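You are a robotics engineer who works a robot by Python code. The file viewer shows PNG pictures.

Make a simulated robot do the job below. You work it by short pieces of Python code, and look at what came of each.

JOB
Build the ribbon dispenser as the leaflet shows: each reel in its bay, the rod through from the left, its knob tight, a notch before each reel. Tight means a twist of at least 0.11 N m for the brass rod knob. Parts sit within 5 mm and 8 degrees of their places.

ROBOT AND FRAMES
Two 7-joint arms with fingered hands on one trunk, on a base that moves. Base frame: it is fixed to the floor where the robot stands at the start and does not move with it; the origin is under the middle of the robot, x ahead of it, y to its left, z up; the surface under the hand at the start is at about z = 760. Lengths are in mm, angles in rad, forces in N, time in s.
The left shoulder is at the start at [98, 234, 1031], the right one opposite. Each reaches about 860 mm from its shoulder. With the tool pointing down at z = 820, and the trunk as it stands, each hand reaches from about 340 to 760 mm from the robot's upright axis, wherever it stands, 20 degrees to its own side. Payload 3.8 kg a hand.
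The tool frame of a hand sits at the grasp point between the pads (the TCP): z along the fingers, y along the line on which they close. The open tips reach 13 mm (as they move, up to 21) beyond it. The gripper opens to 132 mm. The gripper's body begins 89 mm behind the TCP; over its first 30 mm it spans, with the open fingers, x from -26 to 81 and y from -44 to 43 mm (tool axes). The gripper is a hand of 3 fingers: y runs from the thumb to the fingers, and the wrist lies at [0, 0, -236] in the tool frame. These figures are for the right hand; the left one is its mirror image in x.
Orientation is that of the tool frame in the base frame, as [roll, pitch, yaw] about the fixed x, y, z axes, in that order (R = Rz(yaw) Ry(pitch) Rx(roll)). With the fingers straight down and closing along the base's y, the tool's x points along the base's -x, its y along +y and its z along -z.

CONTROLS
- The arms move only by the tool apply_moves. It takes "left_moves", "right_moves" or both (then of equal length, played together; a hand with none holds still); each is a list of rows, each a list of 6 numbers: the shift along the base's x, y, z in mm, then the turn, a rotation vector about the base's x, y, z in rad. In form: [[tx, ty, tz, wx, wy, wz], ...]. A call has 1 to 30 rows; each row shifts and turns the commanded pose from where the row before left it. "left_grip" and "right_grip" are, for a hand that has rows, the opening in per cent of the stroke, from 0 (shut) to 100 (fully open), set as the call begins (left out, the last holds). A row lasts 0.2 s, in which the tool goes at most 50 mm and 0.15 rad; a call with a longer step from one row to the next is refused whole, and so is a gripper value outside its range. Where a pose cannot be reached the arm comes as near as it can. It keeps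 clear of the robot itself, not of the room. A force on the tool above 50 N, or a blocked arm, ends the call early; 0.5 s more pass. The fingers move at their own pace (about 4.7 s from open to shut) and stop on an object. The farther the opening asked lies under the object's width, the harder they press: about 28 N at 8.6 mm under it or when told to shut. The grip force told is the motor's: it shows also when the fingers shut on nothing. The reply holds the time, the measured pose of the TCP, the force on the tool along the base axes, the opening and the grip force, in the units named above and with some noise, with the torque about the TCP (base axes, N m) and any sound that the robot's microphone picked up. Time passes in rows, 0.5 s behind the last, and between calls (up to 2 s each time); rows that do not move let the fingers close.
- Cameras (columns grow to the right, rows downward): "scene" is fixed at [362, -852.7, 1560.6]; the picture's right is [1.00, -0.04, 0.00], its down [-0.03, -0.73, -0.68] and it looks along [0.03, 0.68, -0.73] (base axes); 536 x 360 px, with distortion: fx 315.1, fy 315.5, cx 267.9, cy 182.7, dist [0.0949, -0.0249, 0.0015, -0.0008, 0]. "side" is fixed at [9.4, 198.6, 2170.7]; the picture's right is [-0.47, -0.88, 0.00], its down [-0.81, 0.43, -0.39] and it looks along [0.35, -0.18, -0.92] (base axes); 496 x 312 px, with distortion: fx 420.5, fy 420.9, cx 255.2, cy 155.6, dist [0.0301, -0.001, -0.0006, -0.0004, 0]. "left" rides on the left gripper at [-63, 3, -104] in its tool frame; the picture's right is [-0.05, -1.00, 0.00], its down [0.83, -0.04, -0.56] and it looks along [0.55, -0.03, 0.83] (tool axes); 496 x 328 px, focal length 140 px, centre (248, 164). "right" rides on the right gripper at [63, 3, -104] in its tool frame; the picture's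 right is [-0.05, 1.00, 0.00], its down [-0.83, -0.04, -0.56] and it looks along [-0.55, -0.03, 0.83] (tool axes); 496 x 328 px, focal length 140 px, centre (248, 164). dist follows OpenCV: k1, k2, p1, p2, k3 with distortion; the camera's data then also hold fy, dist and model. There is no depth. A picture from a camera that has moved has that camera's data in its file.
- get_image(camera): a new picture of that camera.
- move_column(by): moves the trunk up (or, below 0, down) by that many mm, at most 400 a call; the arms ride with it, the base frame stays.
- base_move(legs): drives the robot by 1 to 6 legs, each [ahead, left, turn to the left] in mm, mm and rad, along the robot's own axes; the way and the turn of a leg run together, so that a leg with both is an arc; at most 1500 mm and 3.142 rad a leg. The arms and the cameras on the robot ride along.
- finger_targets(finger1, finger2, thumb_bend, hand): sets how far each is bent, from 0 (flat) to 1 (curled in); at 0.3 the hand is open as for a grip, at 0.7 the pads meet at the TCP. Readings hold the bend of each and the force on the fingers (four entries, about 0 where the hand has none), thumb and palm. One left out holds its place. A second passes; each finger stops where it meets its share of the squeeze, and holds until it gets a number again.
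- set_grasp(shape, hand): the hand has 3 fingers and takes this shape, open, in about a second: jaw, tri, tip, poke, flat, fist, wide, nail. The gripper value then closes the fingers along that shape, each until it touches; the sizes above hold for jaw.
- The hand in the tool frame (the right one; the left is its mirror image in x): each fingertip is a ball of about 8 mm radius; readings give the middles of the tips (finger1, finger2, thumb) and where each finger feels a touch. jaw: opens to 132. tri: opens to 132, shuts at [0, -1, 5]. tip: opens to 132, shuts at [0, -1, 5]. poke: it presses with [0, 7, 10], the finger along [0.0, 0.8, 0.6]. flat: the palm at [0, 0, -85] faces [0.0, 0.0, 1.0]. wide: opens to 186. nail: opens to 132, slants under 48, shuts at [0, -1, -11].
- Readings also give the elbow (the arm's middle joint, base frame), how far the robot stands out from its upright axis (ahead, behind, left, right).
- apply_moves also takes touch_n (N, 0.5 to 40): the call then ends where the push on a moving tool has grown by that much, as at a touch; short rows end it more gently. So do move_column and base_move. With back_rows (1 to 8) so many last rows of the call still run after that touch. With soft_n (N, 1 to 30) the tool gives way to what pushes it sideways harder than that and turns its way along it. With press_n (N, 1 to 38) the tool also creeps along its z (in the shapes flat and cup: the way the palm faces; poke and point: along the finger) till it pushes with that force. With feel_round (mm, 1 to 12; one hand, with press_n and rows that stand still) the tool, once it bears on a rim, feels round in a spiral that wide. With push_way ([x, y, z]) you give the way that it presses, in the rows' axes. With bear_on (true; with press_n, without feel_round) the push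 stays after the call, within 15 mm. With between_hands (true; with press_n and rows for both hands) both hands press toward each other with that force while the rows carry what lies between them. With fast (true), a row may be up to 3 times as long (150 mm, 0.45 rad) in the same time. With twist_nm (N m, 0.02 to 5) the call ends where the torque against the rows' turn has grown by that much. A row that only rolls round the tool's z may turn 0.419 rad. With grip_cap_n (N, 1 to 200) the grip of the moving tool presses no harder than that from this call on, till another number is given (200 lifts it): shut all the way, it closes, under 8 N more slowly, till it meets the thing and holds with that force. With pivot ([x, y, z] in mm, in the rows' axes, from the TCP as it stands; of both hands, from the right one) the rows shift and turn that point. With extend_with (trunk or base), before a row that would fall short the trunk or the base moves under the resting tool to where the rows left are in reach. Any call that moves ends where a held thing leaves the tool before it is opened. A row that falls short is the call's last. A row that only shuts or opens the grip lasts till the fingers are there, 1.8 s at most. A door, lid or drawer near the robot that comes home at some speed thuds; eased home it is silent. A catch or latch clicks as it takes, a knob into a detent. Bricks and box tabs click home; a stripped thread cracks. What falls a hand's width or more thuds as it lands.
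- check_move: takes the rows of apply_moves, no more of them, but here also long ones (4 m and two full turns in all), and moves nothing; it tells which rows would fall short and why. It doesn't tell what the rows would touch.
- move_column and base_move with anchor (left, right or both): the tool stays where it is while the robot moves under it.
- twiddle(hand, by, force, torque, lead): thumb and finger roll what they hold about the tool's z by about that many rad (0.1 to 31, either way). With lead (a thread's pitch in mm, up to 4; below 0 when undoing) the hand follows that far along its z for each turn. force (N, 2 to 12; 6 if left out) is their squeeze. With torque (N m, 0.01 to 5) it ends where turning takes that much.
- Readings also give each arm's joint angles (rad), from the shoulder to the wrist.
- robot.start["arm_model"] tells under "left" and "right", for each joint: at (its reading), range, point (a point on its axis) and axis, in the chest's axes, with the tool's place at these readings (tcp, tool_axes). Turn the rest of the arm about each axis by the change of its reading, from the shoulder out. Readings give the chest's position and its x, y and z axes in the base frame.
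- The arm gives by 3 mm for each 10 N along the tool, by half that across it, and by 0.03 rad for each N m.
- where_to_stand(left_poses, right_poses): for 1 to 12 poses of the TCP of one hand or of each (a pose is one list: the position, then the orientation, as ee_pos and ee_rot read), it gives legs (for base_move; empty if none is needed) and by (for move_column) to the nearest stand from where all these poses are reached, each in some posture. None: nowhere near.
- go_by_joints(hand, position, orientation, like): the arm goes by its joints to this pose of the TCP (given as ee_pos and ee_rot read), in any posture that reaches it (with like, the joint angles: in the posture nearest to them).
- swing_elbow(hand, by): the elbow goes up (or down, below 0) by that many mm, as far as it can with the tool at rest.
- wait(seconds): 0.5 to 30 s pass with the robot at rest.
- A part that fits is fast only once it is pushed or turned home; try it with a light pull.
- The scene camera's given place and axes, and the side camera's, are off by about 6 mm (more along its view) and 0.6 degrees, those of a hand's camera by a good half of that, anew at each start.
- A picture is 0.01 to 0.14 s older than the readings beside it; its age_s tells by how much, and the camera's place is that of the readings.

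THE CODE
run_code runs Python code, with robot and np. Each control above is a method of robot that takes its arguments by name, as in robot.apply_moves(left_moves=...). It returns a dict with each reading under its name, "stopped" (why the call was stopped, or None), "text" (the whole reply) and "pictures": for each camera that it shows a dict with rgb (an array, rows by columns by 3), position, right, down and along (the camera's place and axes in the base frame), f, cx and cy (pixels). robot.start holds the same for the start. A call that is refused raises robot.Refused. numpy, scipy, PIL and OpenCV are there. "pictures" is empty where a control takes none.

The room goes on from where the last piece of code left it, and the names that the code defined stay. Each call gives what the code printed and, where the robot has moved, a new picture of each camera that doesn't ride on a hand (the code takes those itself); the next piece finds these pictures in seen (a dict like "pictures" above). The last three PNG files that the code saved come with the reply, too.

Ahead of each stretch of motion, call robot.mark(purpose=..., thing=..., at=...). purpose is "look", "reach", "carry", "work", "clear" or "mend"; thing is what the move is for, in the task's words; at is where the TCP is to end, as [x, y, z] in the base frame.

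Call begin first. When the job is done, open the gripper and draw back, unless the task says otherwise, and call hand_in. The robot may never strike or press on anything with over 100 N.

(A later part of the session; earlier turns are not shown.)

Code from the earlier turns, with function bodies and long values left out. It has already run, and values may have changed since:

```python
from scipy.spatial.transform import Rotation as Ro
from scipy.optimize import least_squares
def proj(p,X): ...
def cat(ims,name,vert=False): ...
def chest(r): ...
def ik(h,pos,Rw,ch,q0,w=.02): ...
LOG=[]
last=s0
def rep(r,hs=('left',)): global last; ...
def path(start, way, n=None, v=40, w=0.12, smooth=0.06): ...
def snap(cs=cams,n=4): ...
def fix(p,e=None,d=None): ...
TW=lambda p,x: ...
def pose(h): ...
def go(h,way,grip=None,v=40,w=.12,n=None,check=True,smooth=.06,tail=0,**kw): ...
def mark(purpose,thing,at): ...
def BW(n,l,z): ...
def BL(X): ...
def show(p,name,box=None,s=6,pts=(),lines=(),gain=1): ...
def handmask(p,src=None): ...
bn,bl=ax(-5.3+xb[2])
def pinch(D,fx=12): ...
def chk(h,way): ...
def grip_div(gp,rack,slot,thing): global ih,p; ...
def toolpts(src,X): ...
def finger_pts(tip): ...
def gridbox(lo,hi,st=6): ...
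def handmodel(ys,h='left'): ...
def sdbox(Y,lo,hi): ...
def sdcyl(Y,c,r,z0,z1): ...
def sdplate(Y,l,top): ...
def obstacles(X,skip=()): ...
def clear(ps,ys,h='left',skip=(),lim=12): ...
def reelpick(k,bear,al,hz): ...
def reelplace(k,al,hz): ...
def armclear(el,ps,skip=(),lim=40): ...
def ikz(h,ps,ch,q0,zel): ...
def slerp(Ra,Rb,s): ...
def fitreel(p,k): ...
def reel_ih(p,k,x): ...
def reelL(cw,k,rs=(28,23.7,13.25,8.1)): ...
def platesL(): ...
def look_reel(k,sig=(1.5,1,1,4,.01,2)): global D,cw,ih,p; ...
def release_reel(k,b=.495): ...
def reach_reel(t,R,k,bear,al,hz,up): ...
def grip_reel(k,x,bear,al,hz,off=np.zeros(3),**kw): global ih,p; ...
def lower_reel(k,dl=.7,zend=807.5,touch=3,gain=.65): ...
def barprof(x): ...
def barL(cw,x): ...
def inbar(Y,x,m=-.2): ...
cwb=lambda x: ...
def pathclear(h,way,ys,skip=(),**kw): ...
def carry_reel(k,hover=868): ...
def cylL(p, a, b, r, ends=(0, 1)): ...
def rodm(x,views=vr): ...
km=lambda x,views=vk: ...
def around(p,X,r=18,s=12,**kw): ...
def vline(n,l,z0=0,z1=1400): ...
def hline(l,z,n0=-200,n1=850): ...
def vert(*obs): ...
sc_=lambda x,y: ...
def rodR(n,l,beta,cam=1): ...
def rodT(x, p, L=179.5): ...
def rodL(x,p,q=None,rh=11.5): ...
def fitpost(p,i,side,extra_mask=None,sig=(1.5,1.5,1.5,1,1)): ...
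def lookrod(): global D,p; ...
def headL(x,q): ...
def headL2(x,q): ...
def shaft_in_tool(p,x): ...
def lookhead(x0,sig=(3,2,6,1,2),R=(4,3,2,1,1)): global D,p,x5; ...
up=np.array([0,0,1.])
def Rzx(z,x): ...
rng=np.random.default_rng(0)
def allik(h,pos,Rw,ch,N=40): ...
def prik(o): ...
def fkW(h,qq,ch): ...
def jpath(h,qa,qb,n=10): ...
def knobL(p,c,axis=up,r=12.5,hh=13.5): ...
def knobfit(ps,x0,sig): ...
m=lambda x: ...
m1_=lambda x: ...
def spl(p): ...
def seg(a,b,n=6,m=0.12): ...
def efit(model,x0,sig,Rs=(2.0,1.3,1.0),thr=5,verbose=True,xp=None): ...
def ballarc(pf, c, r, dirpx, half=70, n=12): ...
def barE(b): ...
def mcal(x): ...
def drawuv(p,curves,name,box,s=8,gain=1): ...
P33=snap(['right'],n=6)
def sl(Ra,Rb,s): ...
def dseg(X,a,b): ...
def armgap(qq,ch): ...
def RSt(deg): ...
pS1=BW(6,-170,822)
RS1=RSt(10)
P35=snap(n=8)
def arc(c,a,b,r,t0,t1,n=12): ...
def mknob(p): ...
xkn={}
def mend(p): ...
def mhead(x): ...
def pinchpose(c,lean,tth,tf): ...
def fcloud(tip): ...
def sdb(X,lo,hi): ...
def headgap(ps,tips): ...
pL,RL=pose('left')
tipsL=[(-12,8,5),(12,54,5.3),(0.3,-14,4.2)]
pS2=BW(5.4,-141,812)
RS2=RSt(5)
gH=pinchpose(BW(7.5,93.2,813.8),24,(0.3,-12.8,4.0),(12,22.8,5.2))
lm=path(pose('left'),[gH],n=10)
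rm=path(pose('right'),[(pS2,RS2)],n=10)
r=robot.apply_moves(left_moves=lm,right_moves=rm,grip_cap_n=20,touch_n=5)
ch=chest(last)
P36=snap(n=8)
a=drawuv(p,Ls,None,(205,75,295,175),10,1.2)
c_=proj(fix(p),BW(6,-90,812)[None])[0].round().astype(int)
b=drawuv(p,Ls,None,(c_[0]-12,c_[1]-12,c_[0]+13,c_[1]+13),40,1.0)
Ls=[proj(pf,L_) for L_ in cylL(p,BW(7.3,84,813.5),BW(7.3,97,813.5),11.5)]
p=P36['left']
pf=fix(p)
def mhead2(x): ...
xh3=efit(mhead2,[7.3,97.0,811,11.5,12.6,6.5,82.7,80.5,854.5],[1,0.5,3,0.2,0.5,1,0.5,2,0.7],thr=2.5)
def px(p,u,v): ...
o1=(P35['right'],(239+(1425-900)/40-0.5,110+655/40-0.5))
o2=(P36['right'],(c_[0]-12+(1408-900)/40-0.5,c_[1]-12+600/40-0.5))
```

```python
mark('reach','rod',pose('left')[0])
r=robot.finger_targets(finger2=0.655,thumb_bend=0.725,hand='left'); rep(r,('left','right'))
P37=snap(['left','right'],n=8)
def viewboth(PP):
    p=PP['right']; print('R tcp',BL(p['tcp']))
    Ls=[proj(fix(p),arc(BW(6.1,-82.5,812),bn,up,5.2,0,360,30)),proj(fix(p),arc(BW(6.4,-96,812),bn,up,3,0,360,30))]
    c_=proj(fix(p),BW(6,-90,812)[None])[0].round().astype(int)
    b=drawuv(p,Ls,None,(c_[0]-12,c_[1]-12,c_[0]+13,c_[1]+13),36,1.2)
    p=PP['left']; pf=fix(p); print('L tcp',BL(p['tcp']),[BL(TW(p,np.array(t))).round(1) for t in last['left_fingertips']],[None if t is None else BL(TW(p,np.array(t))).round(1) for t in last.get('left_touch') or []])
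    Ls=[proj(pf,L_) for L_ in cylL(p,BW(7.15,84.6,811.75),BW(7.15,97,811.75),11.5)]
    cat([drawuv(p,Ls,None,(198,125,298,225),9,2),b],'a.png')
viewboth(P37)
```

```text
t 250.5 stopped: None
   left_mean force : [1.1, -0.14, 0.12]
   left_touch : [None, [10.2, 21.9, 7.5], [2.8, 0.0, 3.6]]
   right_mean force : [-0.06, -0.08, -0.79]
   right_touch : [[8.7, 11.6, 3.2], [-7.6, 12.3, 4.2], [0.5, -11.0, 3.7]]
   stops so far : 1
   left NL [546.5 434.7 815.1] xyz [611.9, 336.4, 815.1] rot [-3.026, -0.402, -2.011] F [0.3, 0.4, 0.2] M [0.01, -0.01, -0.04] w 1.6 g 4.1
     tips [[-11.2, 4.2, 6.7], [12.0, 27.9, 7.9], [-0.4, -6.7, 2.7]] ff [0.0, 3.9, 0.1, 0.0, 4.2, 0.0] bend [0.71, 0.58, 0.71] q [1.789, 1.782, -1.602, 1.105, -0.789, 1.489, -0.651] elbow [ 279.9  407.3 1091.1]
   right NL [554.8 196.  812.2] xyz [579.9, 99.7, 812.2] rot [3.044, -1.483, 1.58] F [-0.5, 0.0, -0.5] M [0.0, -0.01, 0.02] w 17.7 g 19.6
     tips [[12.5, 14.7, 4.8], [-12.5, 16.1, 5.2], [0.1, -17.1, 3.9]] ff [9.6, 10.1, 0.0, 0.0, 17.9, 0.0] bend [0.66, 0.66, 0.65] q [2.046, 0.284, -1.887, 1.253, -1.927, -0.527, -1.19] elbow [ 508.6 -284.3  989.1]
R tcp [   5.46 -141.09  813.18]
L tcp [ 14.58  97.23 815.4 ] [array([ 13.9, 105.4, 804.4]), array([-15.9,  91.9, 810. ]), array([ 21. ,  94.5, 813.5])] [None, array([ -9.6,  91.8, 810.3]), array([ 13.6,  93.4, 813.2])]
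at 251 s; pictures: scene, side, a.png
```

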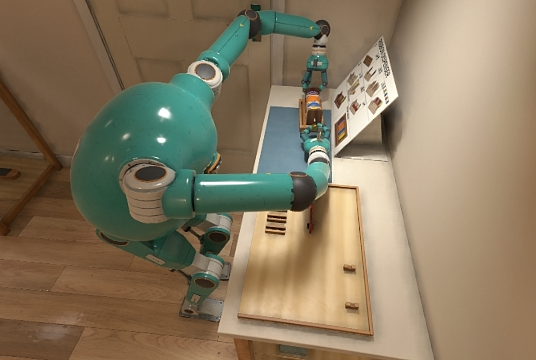

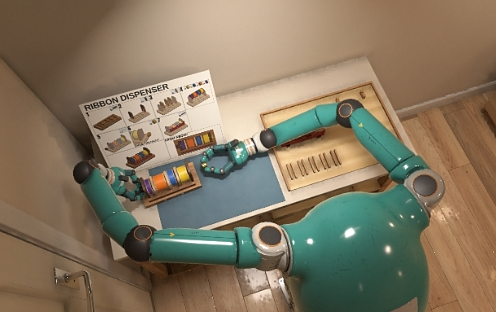

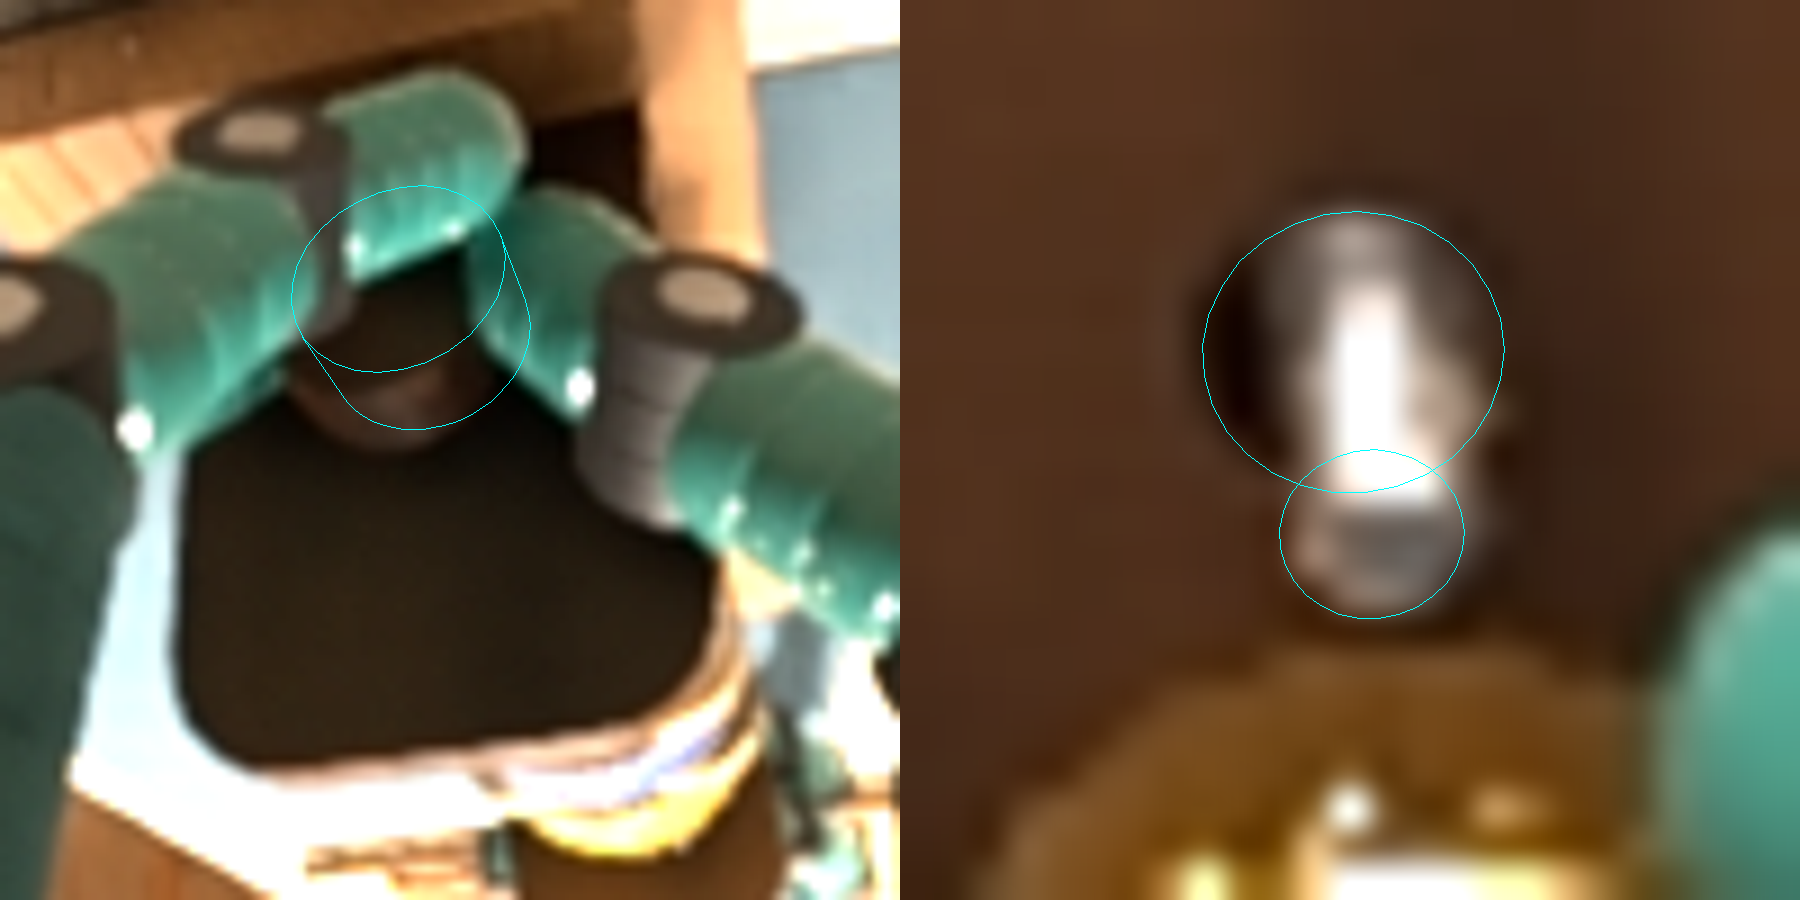

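```python
r=robot.finger_targets(finger2=0.68,hand='left'); rep(r,('left',))
P38=snap(['left','right'],n=8); viewboth(P38)
```

```text
t 251.8 stopped: None
   left_mean force : [0.36, 0.01, -0.09]
   left_touch : [None, [9.3, 22.9, 8.2], [1.0, 0.2, 2.2]]
   right_mean force : [0.07, 0.19, -0.61]
   right_touch : [[8.9, 11.9, 4.0], [-7.7, 11.9, 4.3], [0.9, -11.5, 3.0]]
   stops so far : 1
   left NL [546.8 434.3 815.4] xyz [612.2, 336.0, 815.4] rot [-3.026, -0.402, -2.011] F [0.9, -0.3, 1.0] M [0.02, 0.03, -0.02] w 1.0 g 6.9
     tips [[-11.2, 4.2, 6.7], [11.4, 28.4, 8.4], [-0.3, -6.5, 1.8]] ff [0.0, 6.2, 0.0, 0.1, 7.2, 0.0] bend [0.71, 0.57, 0.71] q [1.789, 1.782, -1.6, 1.105, -0.789, 1.489, -0.651] elbow [ 279.9  407.3 1091.1]
R tcp [   5.56 -141.15  813.35]
L tcp [ 14.98  96.9  815.78] [array([ 14.3, 105.1, 804.8]), array([-15.8,  92. , 809.6]), array([ 21.2,  94.5, 814.7])] [None, array([ -9.9,  92.3, 809.6]), array([ 14.4,  95.2, 814.2])]
at 252 s; pictures: scene, side, a.png
```

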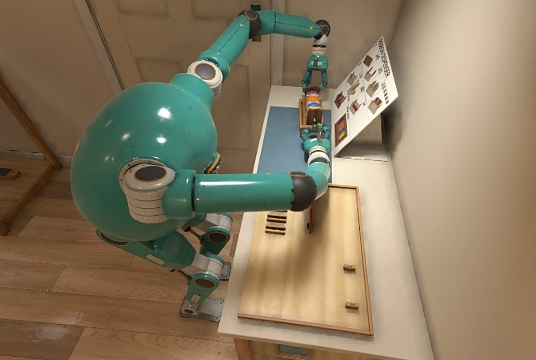

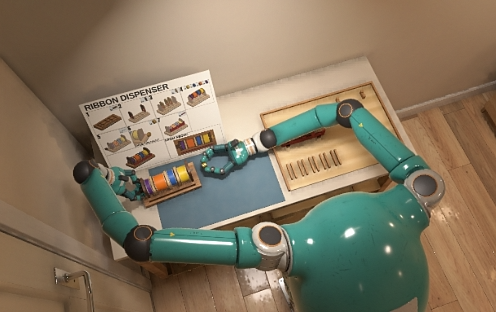

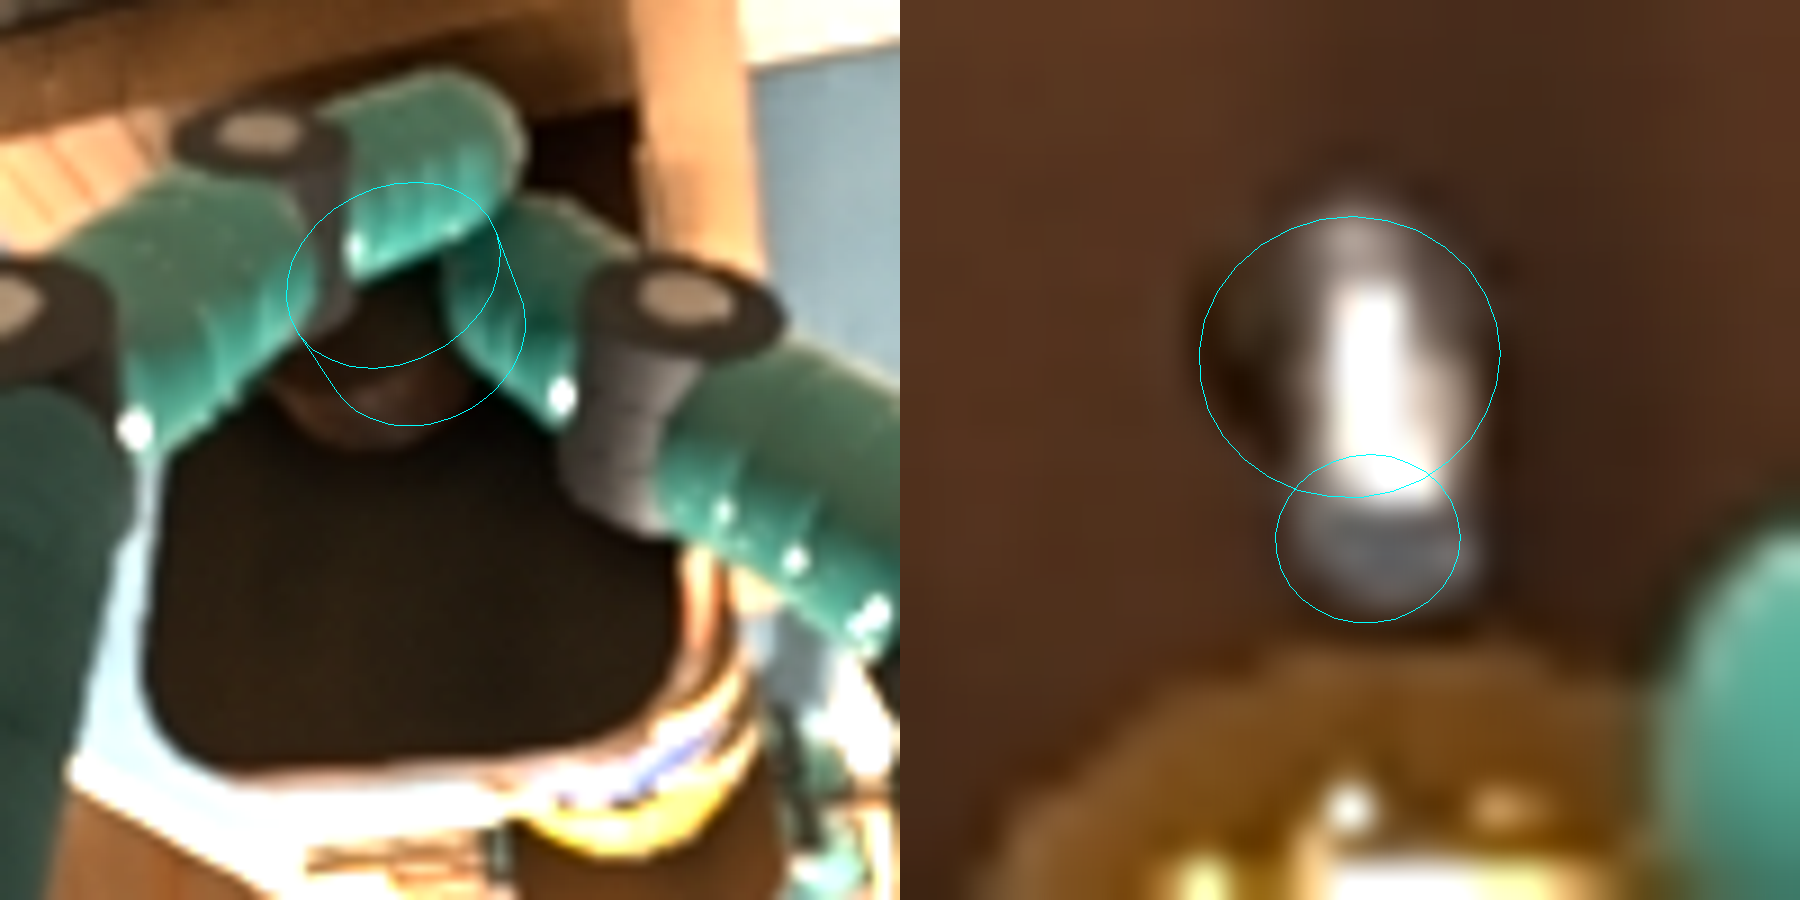

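```python
mark('mend','rod',pose('left')[0])
r=robot.finger_targets(thumb_bend=0.685,hand='left'); rep(r,('left',))
P38=snap(['left','right'],n=8); viewboth(P38)
for L_ in LOG:
    if 50<L_['time']<58 or 99<L_['time']<102 or 136<L_['time']<139: print(L_['time'],L_['left_shape'],L_['left_bend'],L_['left_finger forces'])
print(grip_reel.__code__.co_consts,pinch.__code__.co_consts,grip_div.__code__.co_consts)
```

```text
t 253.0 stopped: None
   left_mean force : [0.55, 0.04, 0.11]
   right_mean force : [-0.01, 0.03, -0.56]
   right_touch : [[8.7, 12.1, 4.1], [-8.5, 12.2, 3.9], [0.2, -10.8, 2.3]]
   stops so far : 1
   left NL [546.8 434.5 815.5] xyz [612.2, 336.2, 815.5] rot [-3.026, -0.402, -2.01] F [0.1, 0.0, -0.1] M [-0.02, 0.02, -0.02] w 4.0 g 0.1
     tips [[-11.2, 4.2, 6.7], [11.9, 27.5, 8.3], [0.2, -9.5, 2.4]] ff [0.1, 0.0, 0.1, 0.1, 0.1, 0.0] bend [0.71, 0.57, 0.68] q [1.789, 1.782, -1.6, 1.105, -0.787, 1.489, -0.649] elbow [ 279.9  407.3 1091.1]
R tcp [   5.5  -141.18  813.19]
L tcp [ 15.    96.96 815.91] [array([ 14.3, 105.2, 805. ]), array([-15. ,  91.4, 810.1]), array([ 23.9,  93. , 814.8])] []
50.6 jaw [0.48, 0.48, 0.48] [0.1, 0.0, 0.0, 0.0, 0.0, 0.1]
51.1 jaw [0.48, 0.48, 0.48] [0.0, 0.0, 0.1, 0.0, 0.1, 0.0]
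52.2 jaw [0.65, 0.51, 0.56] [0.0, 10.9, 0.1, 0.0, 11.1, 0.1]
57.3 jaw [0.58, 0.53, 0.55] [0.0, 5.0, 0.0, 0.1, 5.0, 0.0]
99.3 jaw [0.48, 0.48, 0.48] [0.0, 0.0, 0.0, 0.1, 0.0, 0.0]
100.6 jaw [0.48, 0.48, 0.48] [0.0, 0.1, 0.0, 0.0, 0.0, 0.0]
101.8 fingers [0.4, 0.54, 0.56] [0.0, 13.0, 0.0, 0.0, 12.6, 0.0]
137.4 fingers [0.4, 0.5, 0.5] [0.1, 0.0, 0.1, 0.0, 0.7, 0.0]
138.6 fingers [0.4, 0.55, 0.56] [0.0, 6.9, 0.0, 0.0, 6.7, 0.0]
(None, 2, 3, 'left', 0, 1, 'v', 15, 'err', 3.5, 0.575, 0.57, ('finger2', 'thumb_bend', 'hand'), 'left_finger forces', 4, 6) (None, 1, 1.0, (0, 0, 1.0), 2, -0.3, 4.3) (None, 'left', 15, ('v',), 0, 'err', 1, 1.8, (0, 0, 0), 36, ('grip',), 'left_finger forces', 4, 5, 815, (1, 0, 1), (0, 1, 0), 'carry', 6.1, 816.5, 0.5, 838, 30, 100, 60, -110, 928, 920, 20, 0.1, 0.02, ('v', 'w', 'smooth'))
at 253 s; pictures: scene, side, a.png
```

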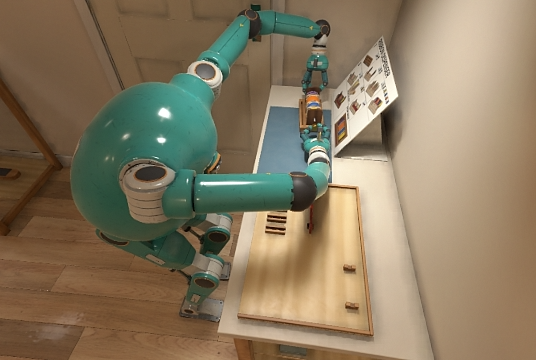

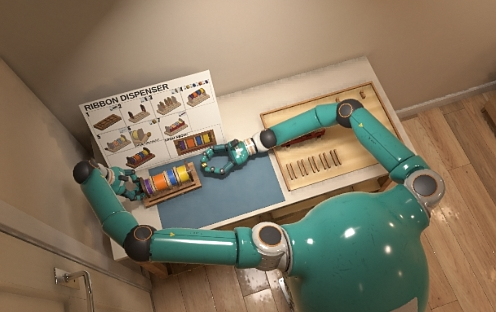

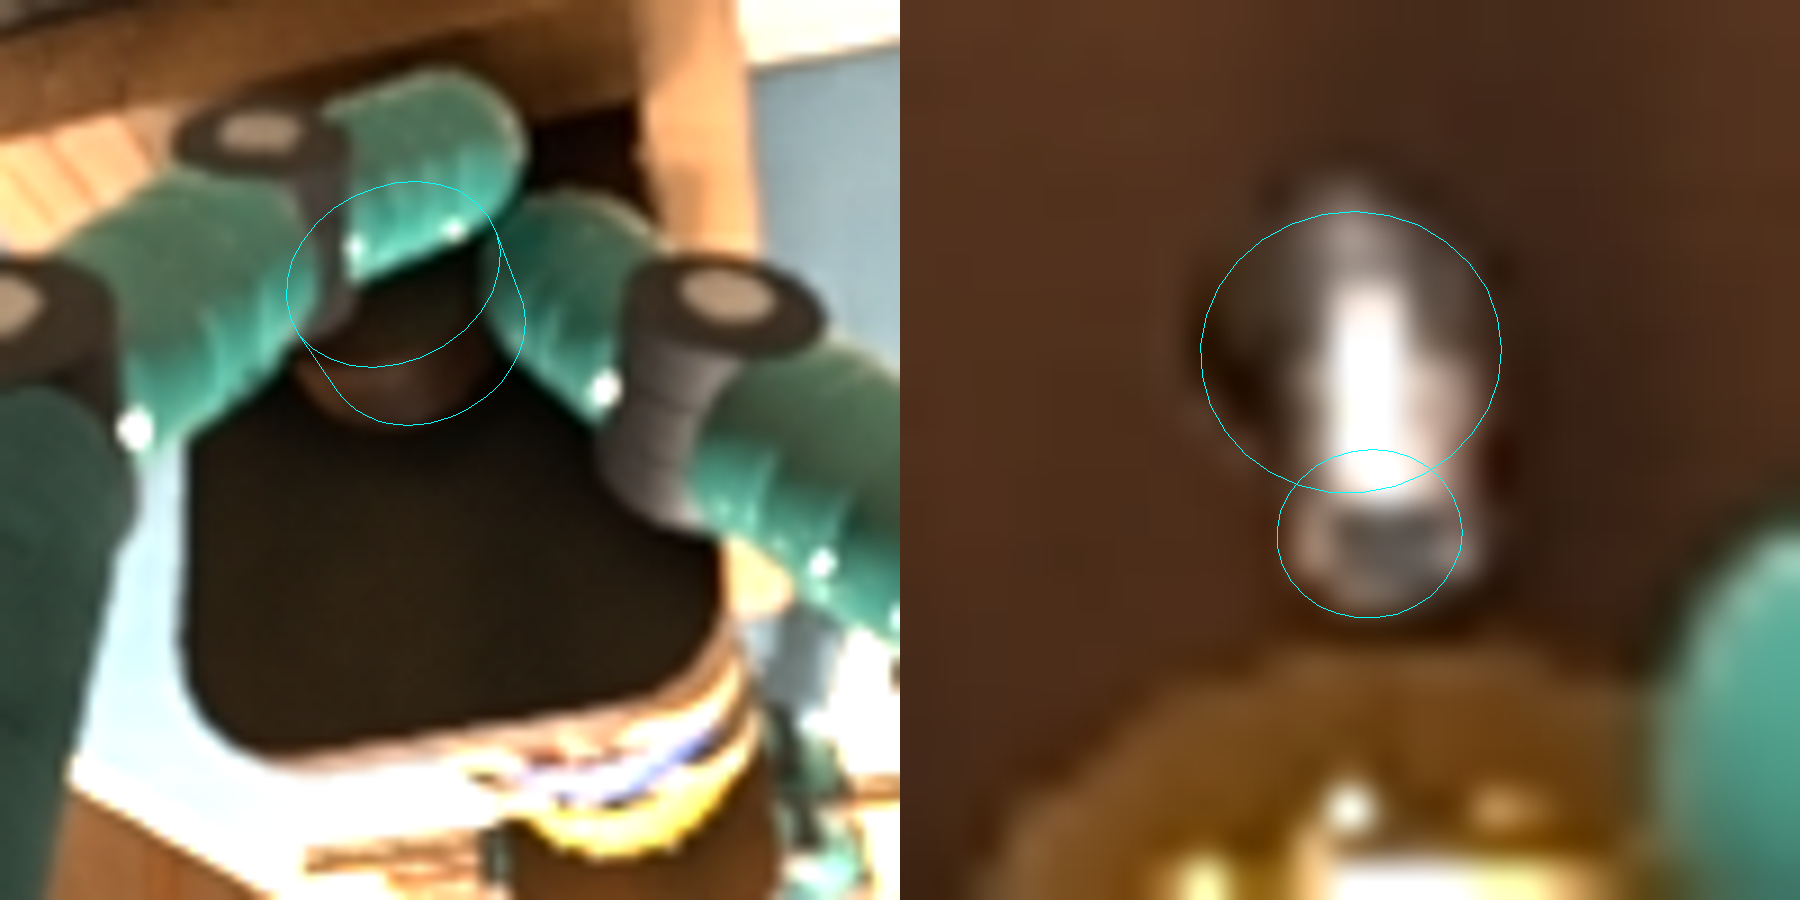

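```python
mark('reach','rod',pose('left')[0])
r=robot.finger_targets(finger2=0.68,hand='left'); rep(r,('left',))
P38=snap(['left','right'],n=8); viewboth(P38)
```

```text
t 254.0 stopped: None
   left_mean force : [-0.56, 0.41, 0.46]
   left_touch : [None, [10.2, 17.1, 8.0], [2.0, -5.0, 4.6]]
   right_mean force : [0.18, 0.33, -0.54]
   right_touch : [[8.0, 12.1, 4.1], [-8.2, 11.6, 4.3], [-0.5, -11.1, 3.0]]
   stops so far : 1
   left NL [546.9 434.5 815.7] xyz [612.3, 336.1, 815.7] rot [-3.026, -0.402, -2.011] F [0.5, -0.3, 0.5] M [0.02, 0.01, -0.02] w 4.2 g 9.2
     tips [[-11.2, 4.2, 6.7], [12.0, 21.8, 7.5], [-0.2, -10.4, 4.0]] ff [0.3, 8.6, 0.0, 0.1, 8.8, 0.0] bend [0.71, 0.61, 0.68] q [1.789, 1.782, -1.6, 1.105, -0.789, 1.489, -0.651] elbow [ 279.9  407.3 1091.1]
R tcp [   5.52 -141.23  813.19]
L tcp [ 15.06  96.96 816.01] [array([ 14.4, 105.2, 805. ]), array([ -9.6,  90. , 811.6]), array([ 24.9,  92.4, 813.4])] [None, array([ -4.6,  89.9, 810.9]), array([ 19.1,  91.9, 813.1])]
at 254 s; pictures: scene, side, a.png
```

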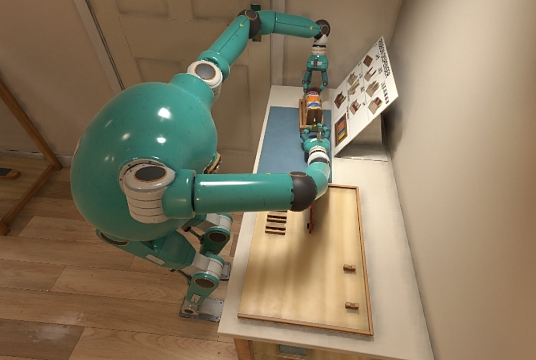

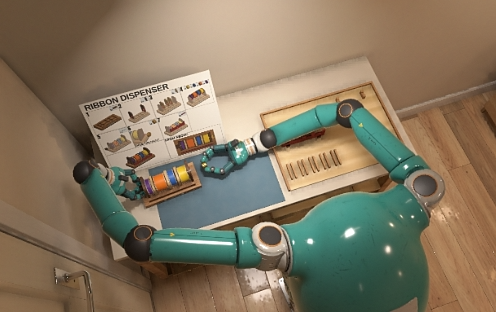

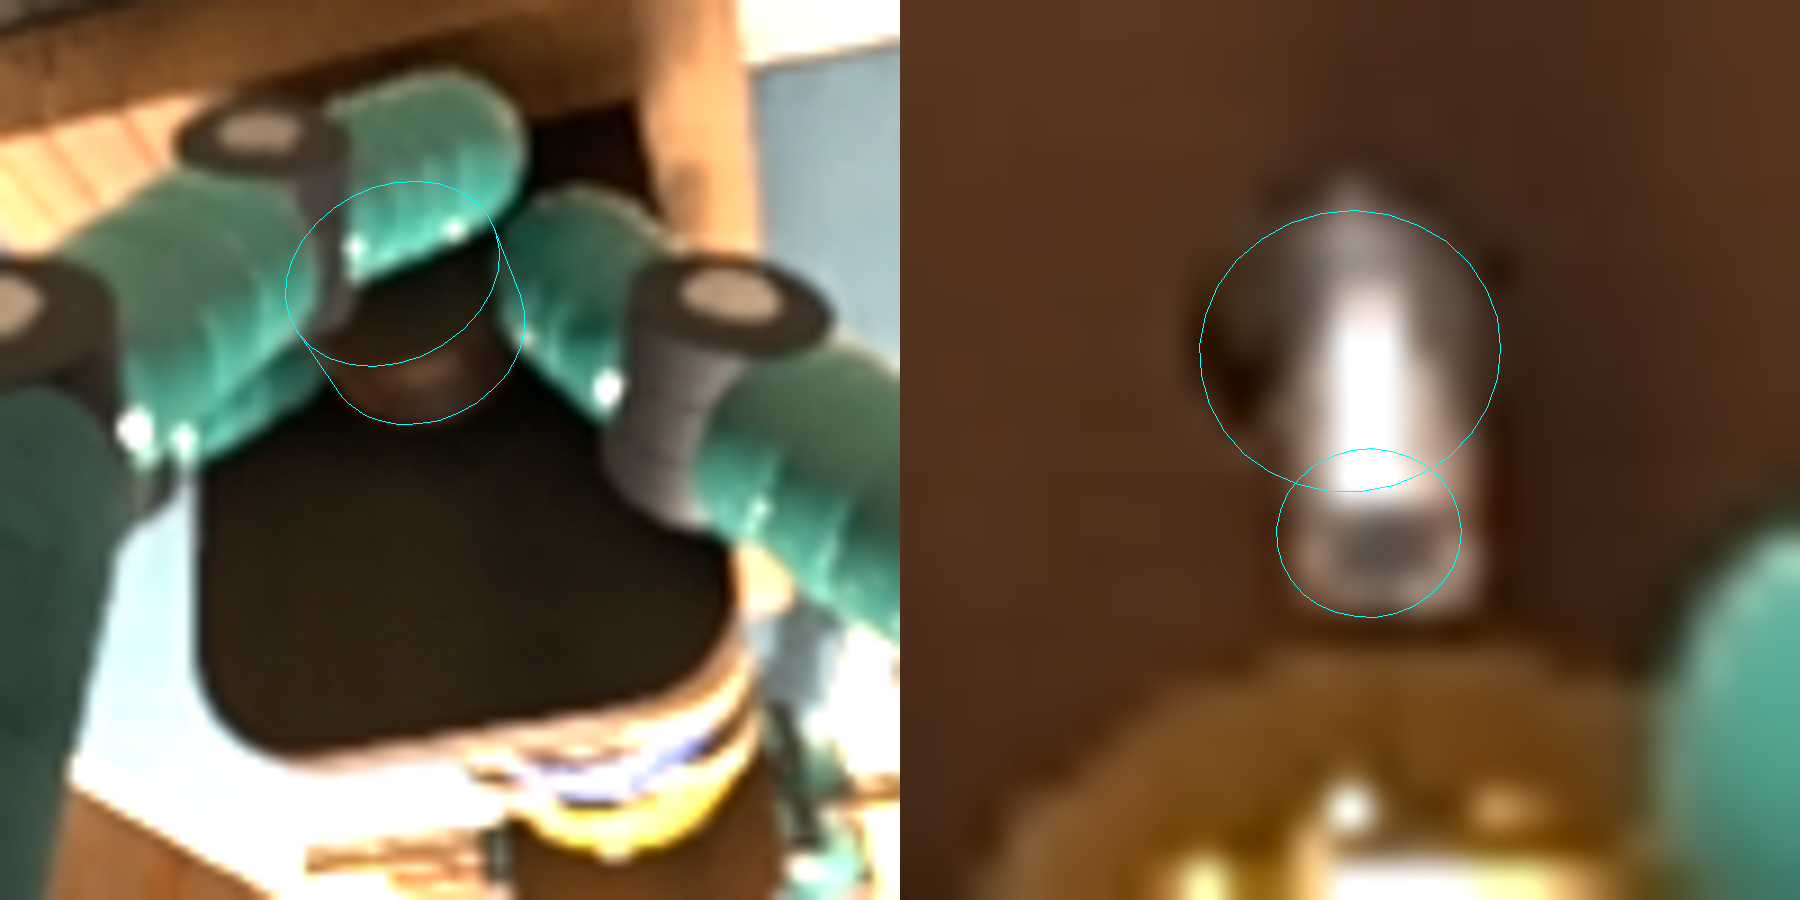

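```python
ch=chest(last)
def track(qq,pa,pb,n=10):
    out=[]
    for s in np.linspace(0,1,n+1)[1:]:
        qq,e,el=ik('right',pa[0]+(pb[0]-pa[0])*s,sl(pa[1],pb[1],s),ch,qq); out.append((round(el[2]),armgap(qq,ch)[0]))
    return qq,np.array(out).tolist()
print(track(np.array([2.117,0.391,-1.904,1.405,-1.895,-0.44,-1.187]),(pS1,RS1),(pS2,RS2)))
KF=np.array([0,1.35,13.6])
def kpose(lface,roll,tilt=0,n=6.8,z=811.8):
    R_=RSt(tilt)@Ro.from_rotvec([0,0,np.radians(roll)]).as_matrix()
    return BW(n,lface,z)-R_@KF,R_
qq=np.array(last['right_joint angles'])
for tilt in (0,1,2):
    g=kpose(-99,-33,tilt); print(tilt,track(qq,pose('right'),g))
for roll in (-40,-33,0,20,28):
    for lf in (-96,-84): print(roll,lf,clear(kpose(lf,roll,1),(16,16,17),'right',lim=12))
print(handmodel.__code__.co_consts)
```

```text
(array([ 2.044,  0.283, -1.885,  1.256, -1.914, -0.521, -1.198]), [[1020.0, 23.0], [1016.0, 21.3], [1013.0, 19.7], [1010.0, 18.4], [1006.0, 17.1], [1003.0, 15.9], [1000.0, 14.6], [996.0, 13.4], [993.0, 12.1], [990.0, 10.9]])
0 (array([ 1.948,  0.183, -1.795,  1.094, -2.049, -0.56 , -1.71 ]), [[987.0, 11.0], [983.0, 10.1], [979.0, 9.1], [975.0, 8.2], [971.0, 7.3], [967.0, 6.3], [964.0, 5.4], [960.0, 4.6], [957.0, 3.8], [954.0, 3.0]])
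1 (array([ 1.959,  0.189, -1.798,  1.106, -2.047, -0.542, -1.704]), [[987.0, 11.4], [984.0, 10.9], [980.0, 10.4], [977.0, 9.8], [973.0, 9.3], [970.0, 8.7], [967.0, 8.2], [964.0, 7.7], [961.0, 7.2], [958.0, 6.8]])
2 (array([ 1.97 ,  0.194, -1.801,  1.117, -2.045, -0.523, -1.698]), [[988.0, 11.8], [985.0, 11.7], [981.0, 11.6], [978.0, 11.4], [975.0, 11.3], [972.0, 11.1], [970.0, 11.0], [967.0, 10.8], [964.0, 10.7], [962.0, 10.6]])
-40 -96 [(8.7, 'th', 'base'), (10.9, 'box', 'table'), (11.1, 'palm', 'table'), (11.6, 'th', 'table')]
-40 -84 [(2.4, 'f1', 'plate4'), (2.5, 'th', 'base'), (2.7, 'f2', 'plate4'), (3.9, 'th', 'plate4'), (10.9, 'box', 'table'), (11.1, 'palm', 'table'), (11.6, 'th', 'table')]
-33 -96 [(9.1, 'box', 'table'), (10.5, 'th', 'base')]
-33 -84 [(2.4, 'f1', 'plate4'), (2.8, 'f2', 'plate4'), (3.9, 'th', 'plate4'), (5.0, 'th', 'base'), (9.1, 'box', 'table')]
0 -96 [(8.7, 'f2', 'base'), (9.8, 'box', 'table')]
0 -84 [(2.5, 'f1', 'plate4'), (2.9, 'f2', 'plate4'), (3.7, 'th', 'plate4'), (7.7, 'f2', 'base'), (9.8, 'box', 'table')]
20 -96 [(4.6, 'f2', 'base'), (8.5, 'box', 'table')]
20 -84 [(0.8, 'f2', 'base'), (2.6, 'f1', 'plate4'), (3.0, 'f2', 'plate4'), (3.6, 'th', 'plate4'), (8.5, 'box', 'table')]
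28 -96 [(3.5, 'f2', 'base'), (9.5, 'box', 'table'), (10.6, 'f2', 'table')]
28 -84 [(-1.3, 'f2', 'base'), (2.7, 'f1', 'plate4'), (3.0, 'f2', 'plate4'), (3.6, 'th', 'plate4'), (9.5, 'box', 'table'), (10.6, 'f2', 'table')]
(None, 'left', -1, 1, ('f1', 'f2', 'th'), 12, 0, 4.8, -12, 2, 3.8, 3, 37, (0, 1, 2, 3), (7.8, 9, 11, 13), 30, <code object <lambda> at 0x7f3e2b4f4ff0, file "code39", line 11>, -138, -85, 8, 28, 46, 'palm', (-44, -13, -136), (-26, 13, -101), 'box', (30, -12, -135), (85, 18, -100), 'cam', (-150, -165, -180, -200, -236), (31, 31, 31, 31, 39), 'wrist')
at 254 s; pictures: none, as the robot has not moved
```

```python
g=kpose(-99.5,-36,1.5,z=811.2)
mark('carry','knob',g[0])
r=go('right',[g],n=9,touch_n=3)
def rstat():
    P_=snap(['right'],n=8); p=P_['right']; ch=chest(last)
    F=lambda k:(np.array([bn,bl,up])@np.array(last.get(k+'_mean force',last[k+'_wrist_force']))).round(1)
    M=lambda k:(np.array([bn,bl,up])@np.array(last[k+'_wrist_torque'])).round(3)
    print('knob face',BL(TW(p,KF)).round(2),'axis',(np.array([bn,bl,up])@p['R'][:,2]).round(3),'roll',np.degrees(np.arctan2(p['R'][:,0]@bn,p['R'][2,0])).round(1),'gap',armgap(np.array(last['right_joint angles']),ch)[0],'FR',F('right'),'FL',F('left'),'MR',M('right'),'ML',M('left'))
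    return p
p=rstat()
show(p,'a.png',(178,60,318,200),7,gain=1.2)
```

```text
t 256.3 stopped: None
   left_touch : [None, [10.4, 18.0, 7.6], [0.9, -4.0, 5.6]]
   right_touch : [[8.1, 11.8, 3.9], [-7.8, 11.9, 3.8], [0.1, -11.0, 2.6]]
   right joints allow a turn about the tool's z of : [4.712, -1.571]
   stops so far : 1
   right NL [553.6 222.7 810.2] xyz [583.2, 126.2, 810.2] rot [1.621, -0.948, 3.003] F [-0.2, -0.7, -0.5] M [0.01, -0.01, 0.0] w 17.7 g 19.8
     tips [[12.5, 14.7, 4.8], [-12.5, 16.1, 5.2], [0.1, -17.1, 3.9]] ff [9.4, 10.1, 0.0, 0.0, 18.0, 0.1] bend [0.66, 0.66, 0.65] q [1.963, 0.199, -1.799, 1.126, -2.032, -0.527, -1.763] elbow [ 498.2 -265.7  957.8]
knob face [   6.4  -100.59  810.42] axis [ 0.004  1.    -0.029] roll -35.6 gap 6.6 FR [-0.1 -0.7 -0.5] FL [-0.2 -0.2  0.2] MR [ 0.011 -0.009  0.   ] ML [ 0.01   0.001 -0.01 ]
at 256 s; pictures: scene, side, a.png
```

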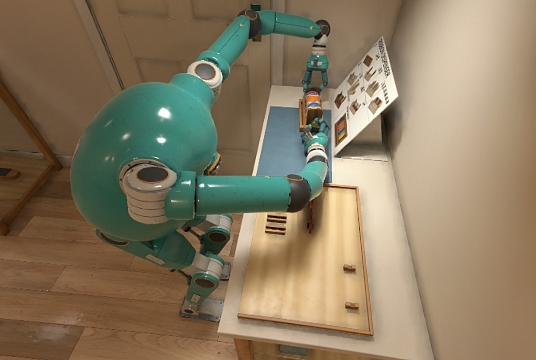

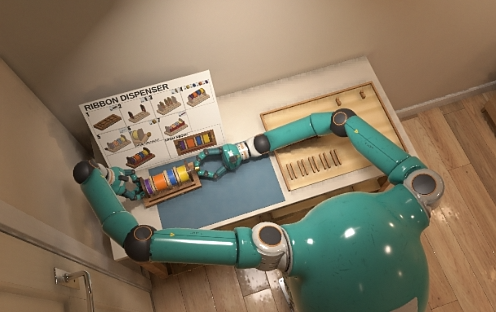

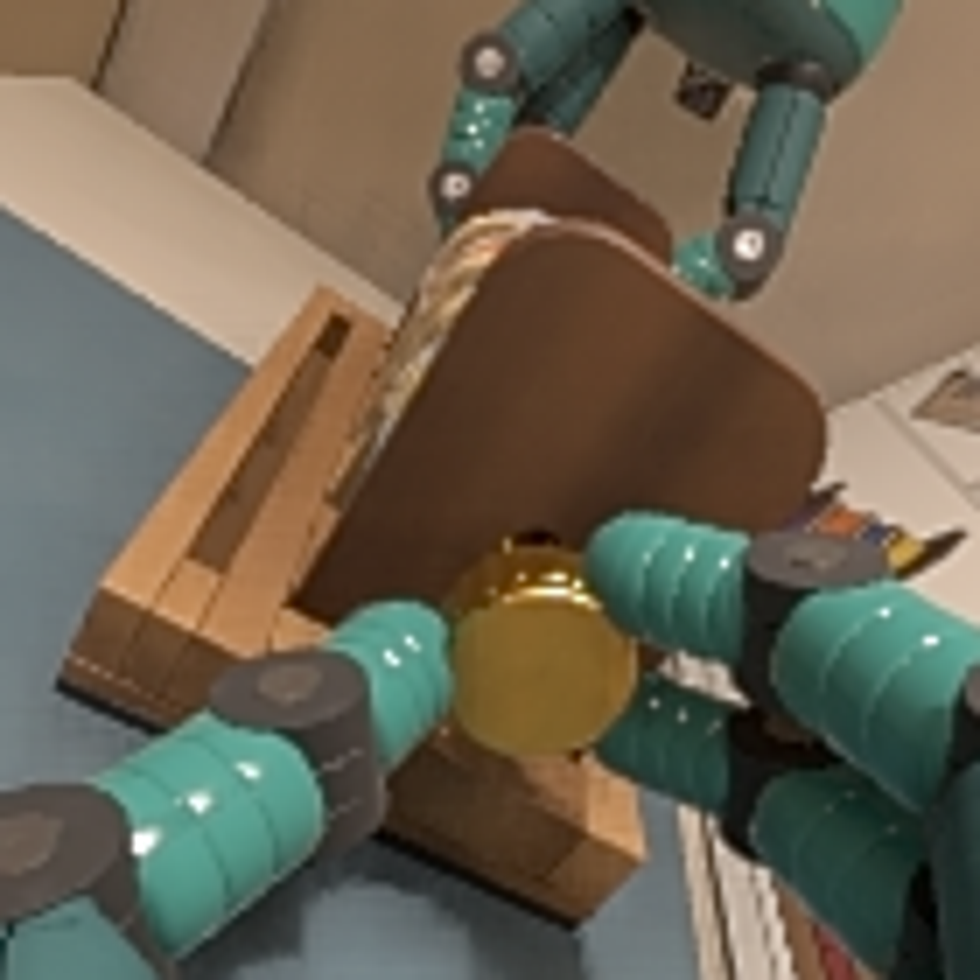

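```python
P39=p
def fitend(p,verbose=True):
    pf=fix(p); mk=handmask(p)
    kc_=proj(pf,TW(p,np.array([0,1.35,6.]))[None])[0]
    def m(x):
        Rb=Ro.from_rotvec(up*np.radians(x[8])).as_matrix(); c0=BW(0,-85,784)
        B_=lambda n,l,z:c0+Rb@(BW(n,l,z)-c0)+bn*x[0]+bl*x[1]+up*x[2]
        Ls=[seg(B_(-48,-101,784),B_(48,-101,784),20,0.05),seg(B_(-48,-101,784),B_(-48,90,784),16,0.05),seg(B_(48,-101,784),B_(48,-101,760),5),seg(B_(-48,-101,784),B_(-48,-101,760),5),seg(B_(-48,-101,760),B_(48,-101,760),20,0.05)]
        lf=lambda z:x[4]+(x[5]-x[4])*(z-784)/70
        for s in (-1,1): Ls.append(seg(B_(x[3]+s*x[7],lf(788),788),B_(x[3]+s*x[7],lf(842),842),14,0.03))
        Ls.append(seg(B_(x[3]-28,x[4],784),B_(x[3]+28,x[4],784),16,0.05))
        Ls.append(seg(B_(x[3]-18,x[5],x[6]),B_(x[3]+18,x[5],x[6])))
        out=[]
        for L_ in Ls:
            uv=proj(pf,L_); ui=np.clip(uv.round().astype(int),0,[495,327])
            out.append((p,uv,(mk[ui[:,1],ui[:,0]]==0)&(np.linalg.norm(uv-kc_,axis=1)>18)))
        return out
    x=efit(m,[0,0.5,-0.5,6.3,-82.3,-84.6,855,28.7,0],[2,2,2,0.5,0.3,2,0.3,0.1,0.5],verbose=verbose)
    return x,[o[1][o[2]] for o in m(x) if o[2].sum()>1]
ims=[]
for p_ in (P35['right'],P38['right'],P39):
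    x_,cv_=fitend(p_); ims.append(drawuv(p_,cv_,None,(180,70,310,200),5,1.2))
cat(ims,'a.png')
_=efit(mknob(P39),[0,1.2,0.0,0,0,12.6,14],[0.4,1,1.5,3,3,0.3,1])
```

```text
fit [  0.18   0.54  -0.33   6.03 -82.33 -85.58 855.    28.73   0.01] 
 sd [0.23 0.62 0.37 0.24 0.28 0.92 0.27 0.09 0.15] n 51 med 0.4
fit [ -0.29   2.86   0.45   6.22 -82.37 -86.18 854.85  28.75   0.07] 
 sd [0.27 0.46 0.33 0.26 0.3  0.91 0.28 0.09 0.17] n 44 med 0.46
fit [  0.03   1.13  -0.92   6.02 -82.29 -82.34 855.74  28.71   0.28] 
 sd [0.08 0.27 0.2  0.16 0.3  1.71 0.2  0.1  0.08] n 58 med 0.41
fit [-0.09  2.02 -0.61 -0.02 -5.6  12.53 13.94] 
 sd [0.37 0.17 0.76 2.34 1.53 0.16 0.6 ] n 31 med 0.34
at 256 s; pictures: a.png
```

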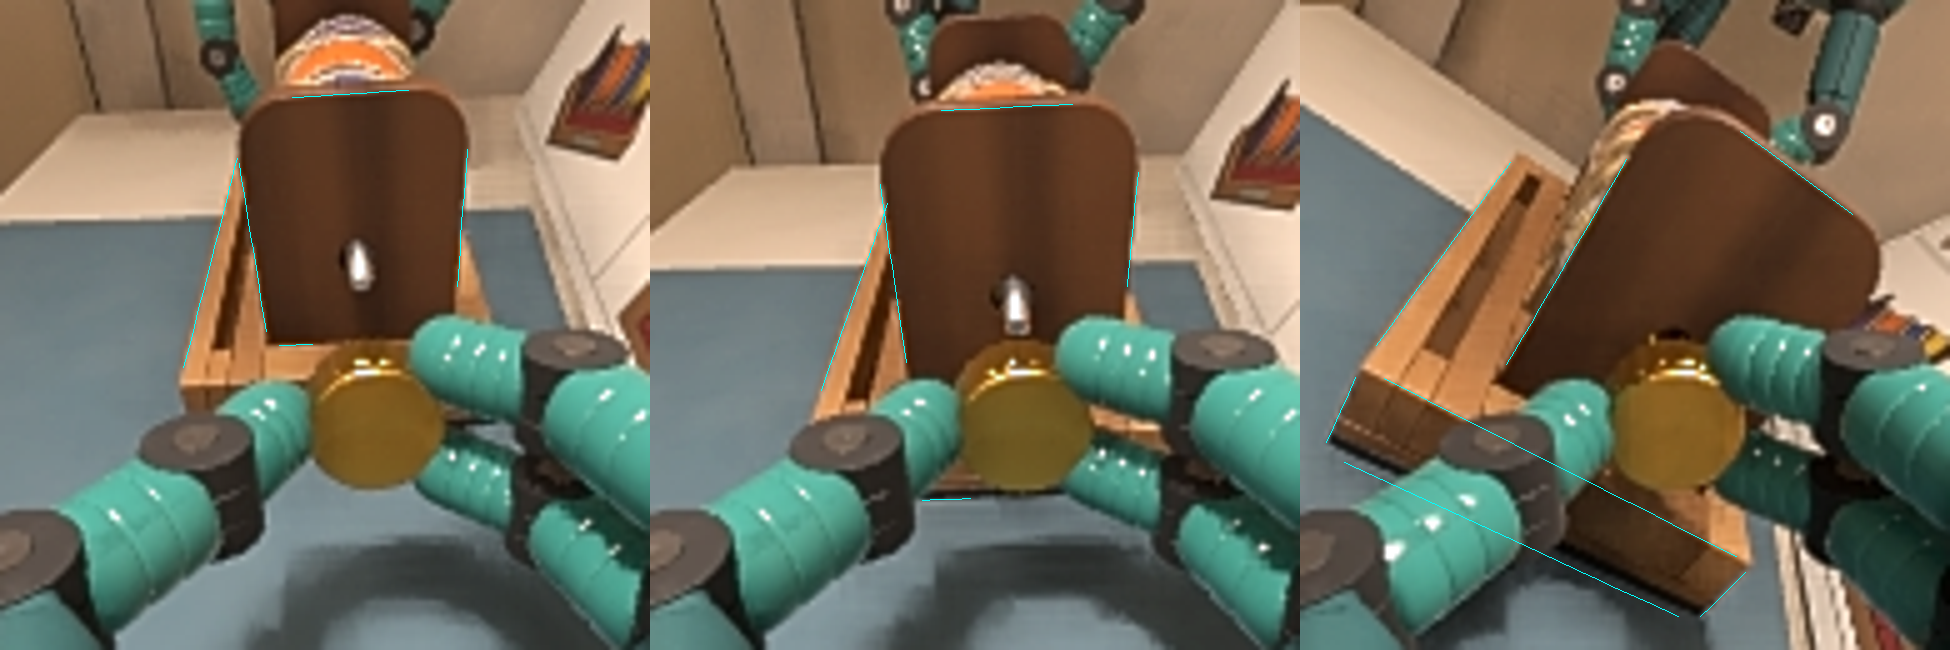

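```python
ims=[];ims2=[]
for p_ in (P33['right'],P35['right'],P38['right'],P39):
    cv_=[m[1] for m in mknob(p_)([0,1.3,-0.3,0,0,12.6,14])]
    ims.append(drawuv(p_,cv_,None,(236,133,274,172),12,1.6)); ims2.append(drawuv(p_,[],None,(236,133,274,172),12,1.6))
cat(ims,'a.png'); cat(ims2,'b.png')
```

```text
at 256 s; pictures: a.png, b.png
```

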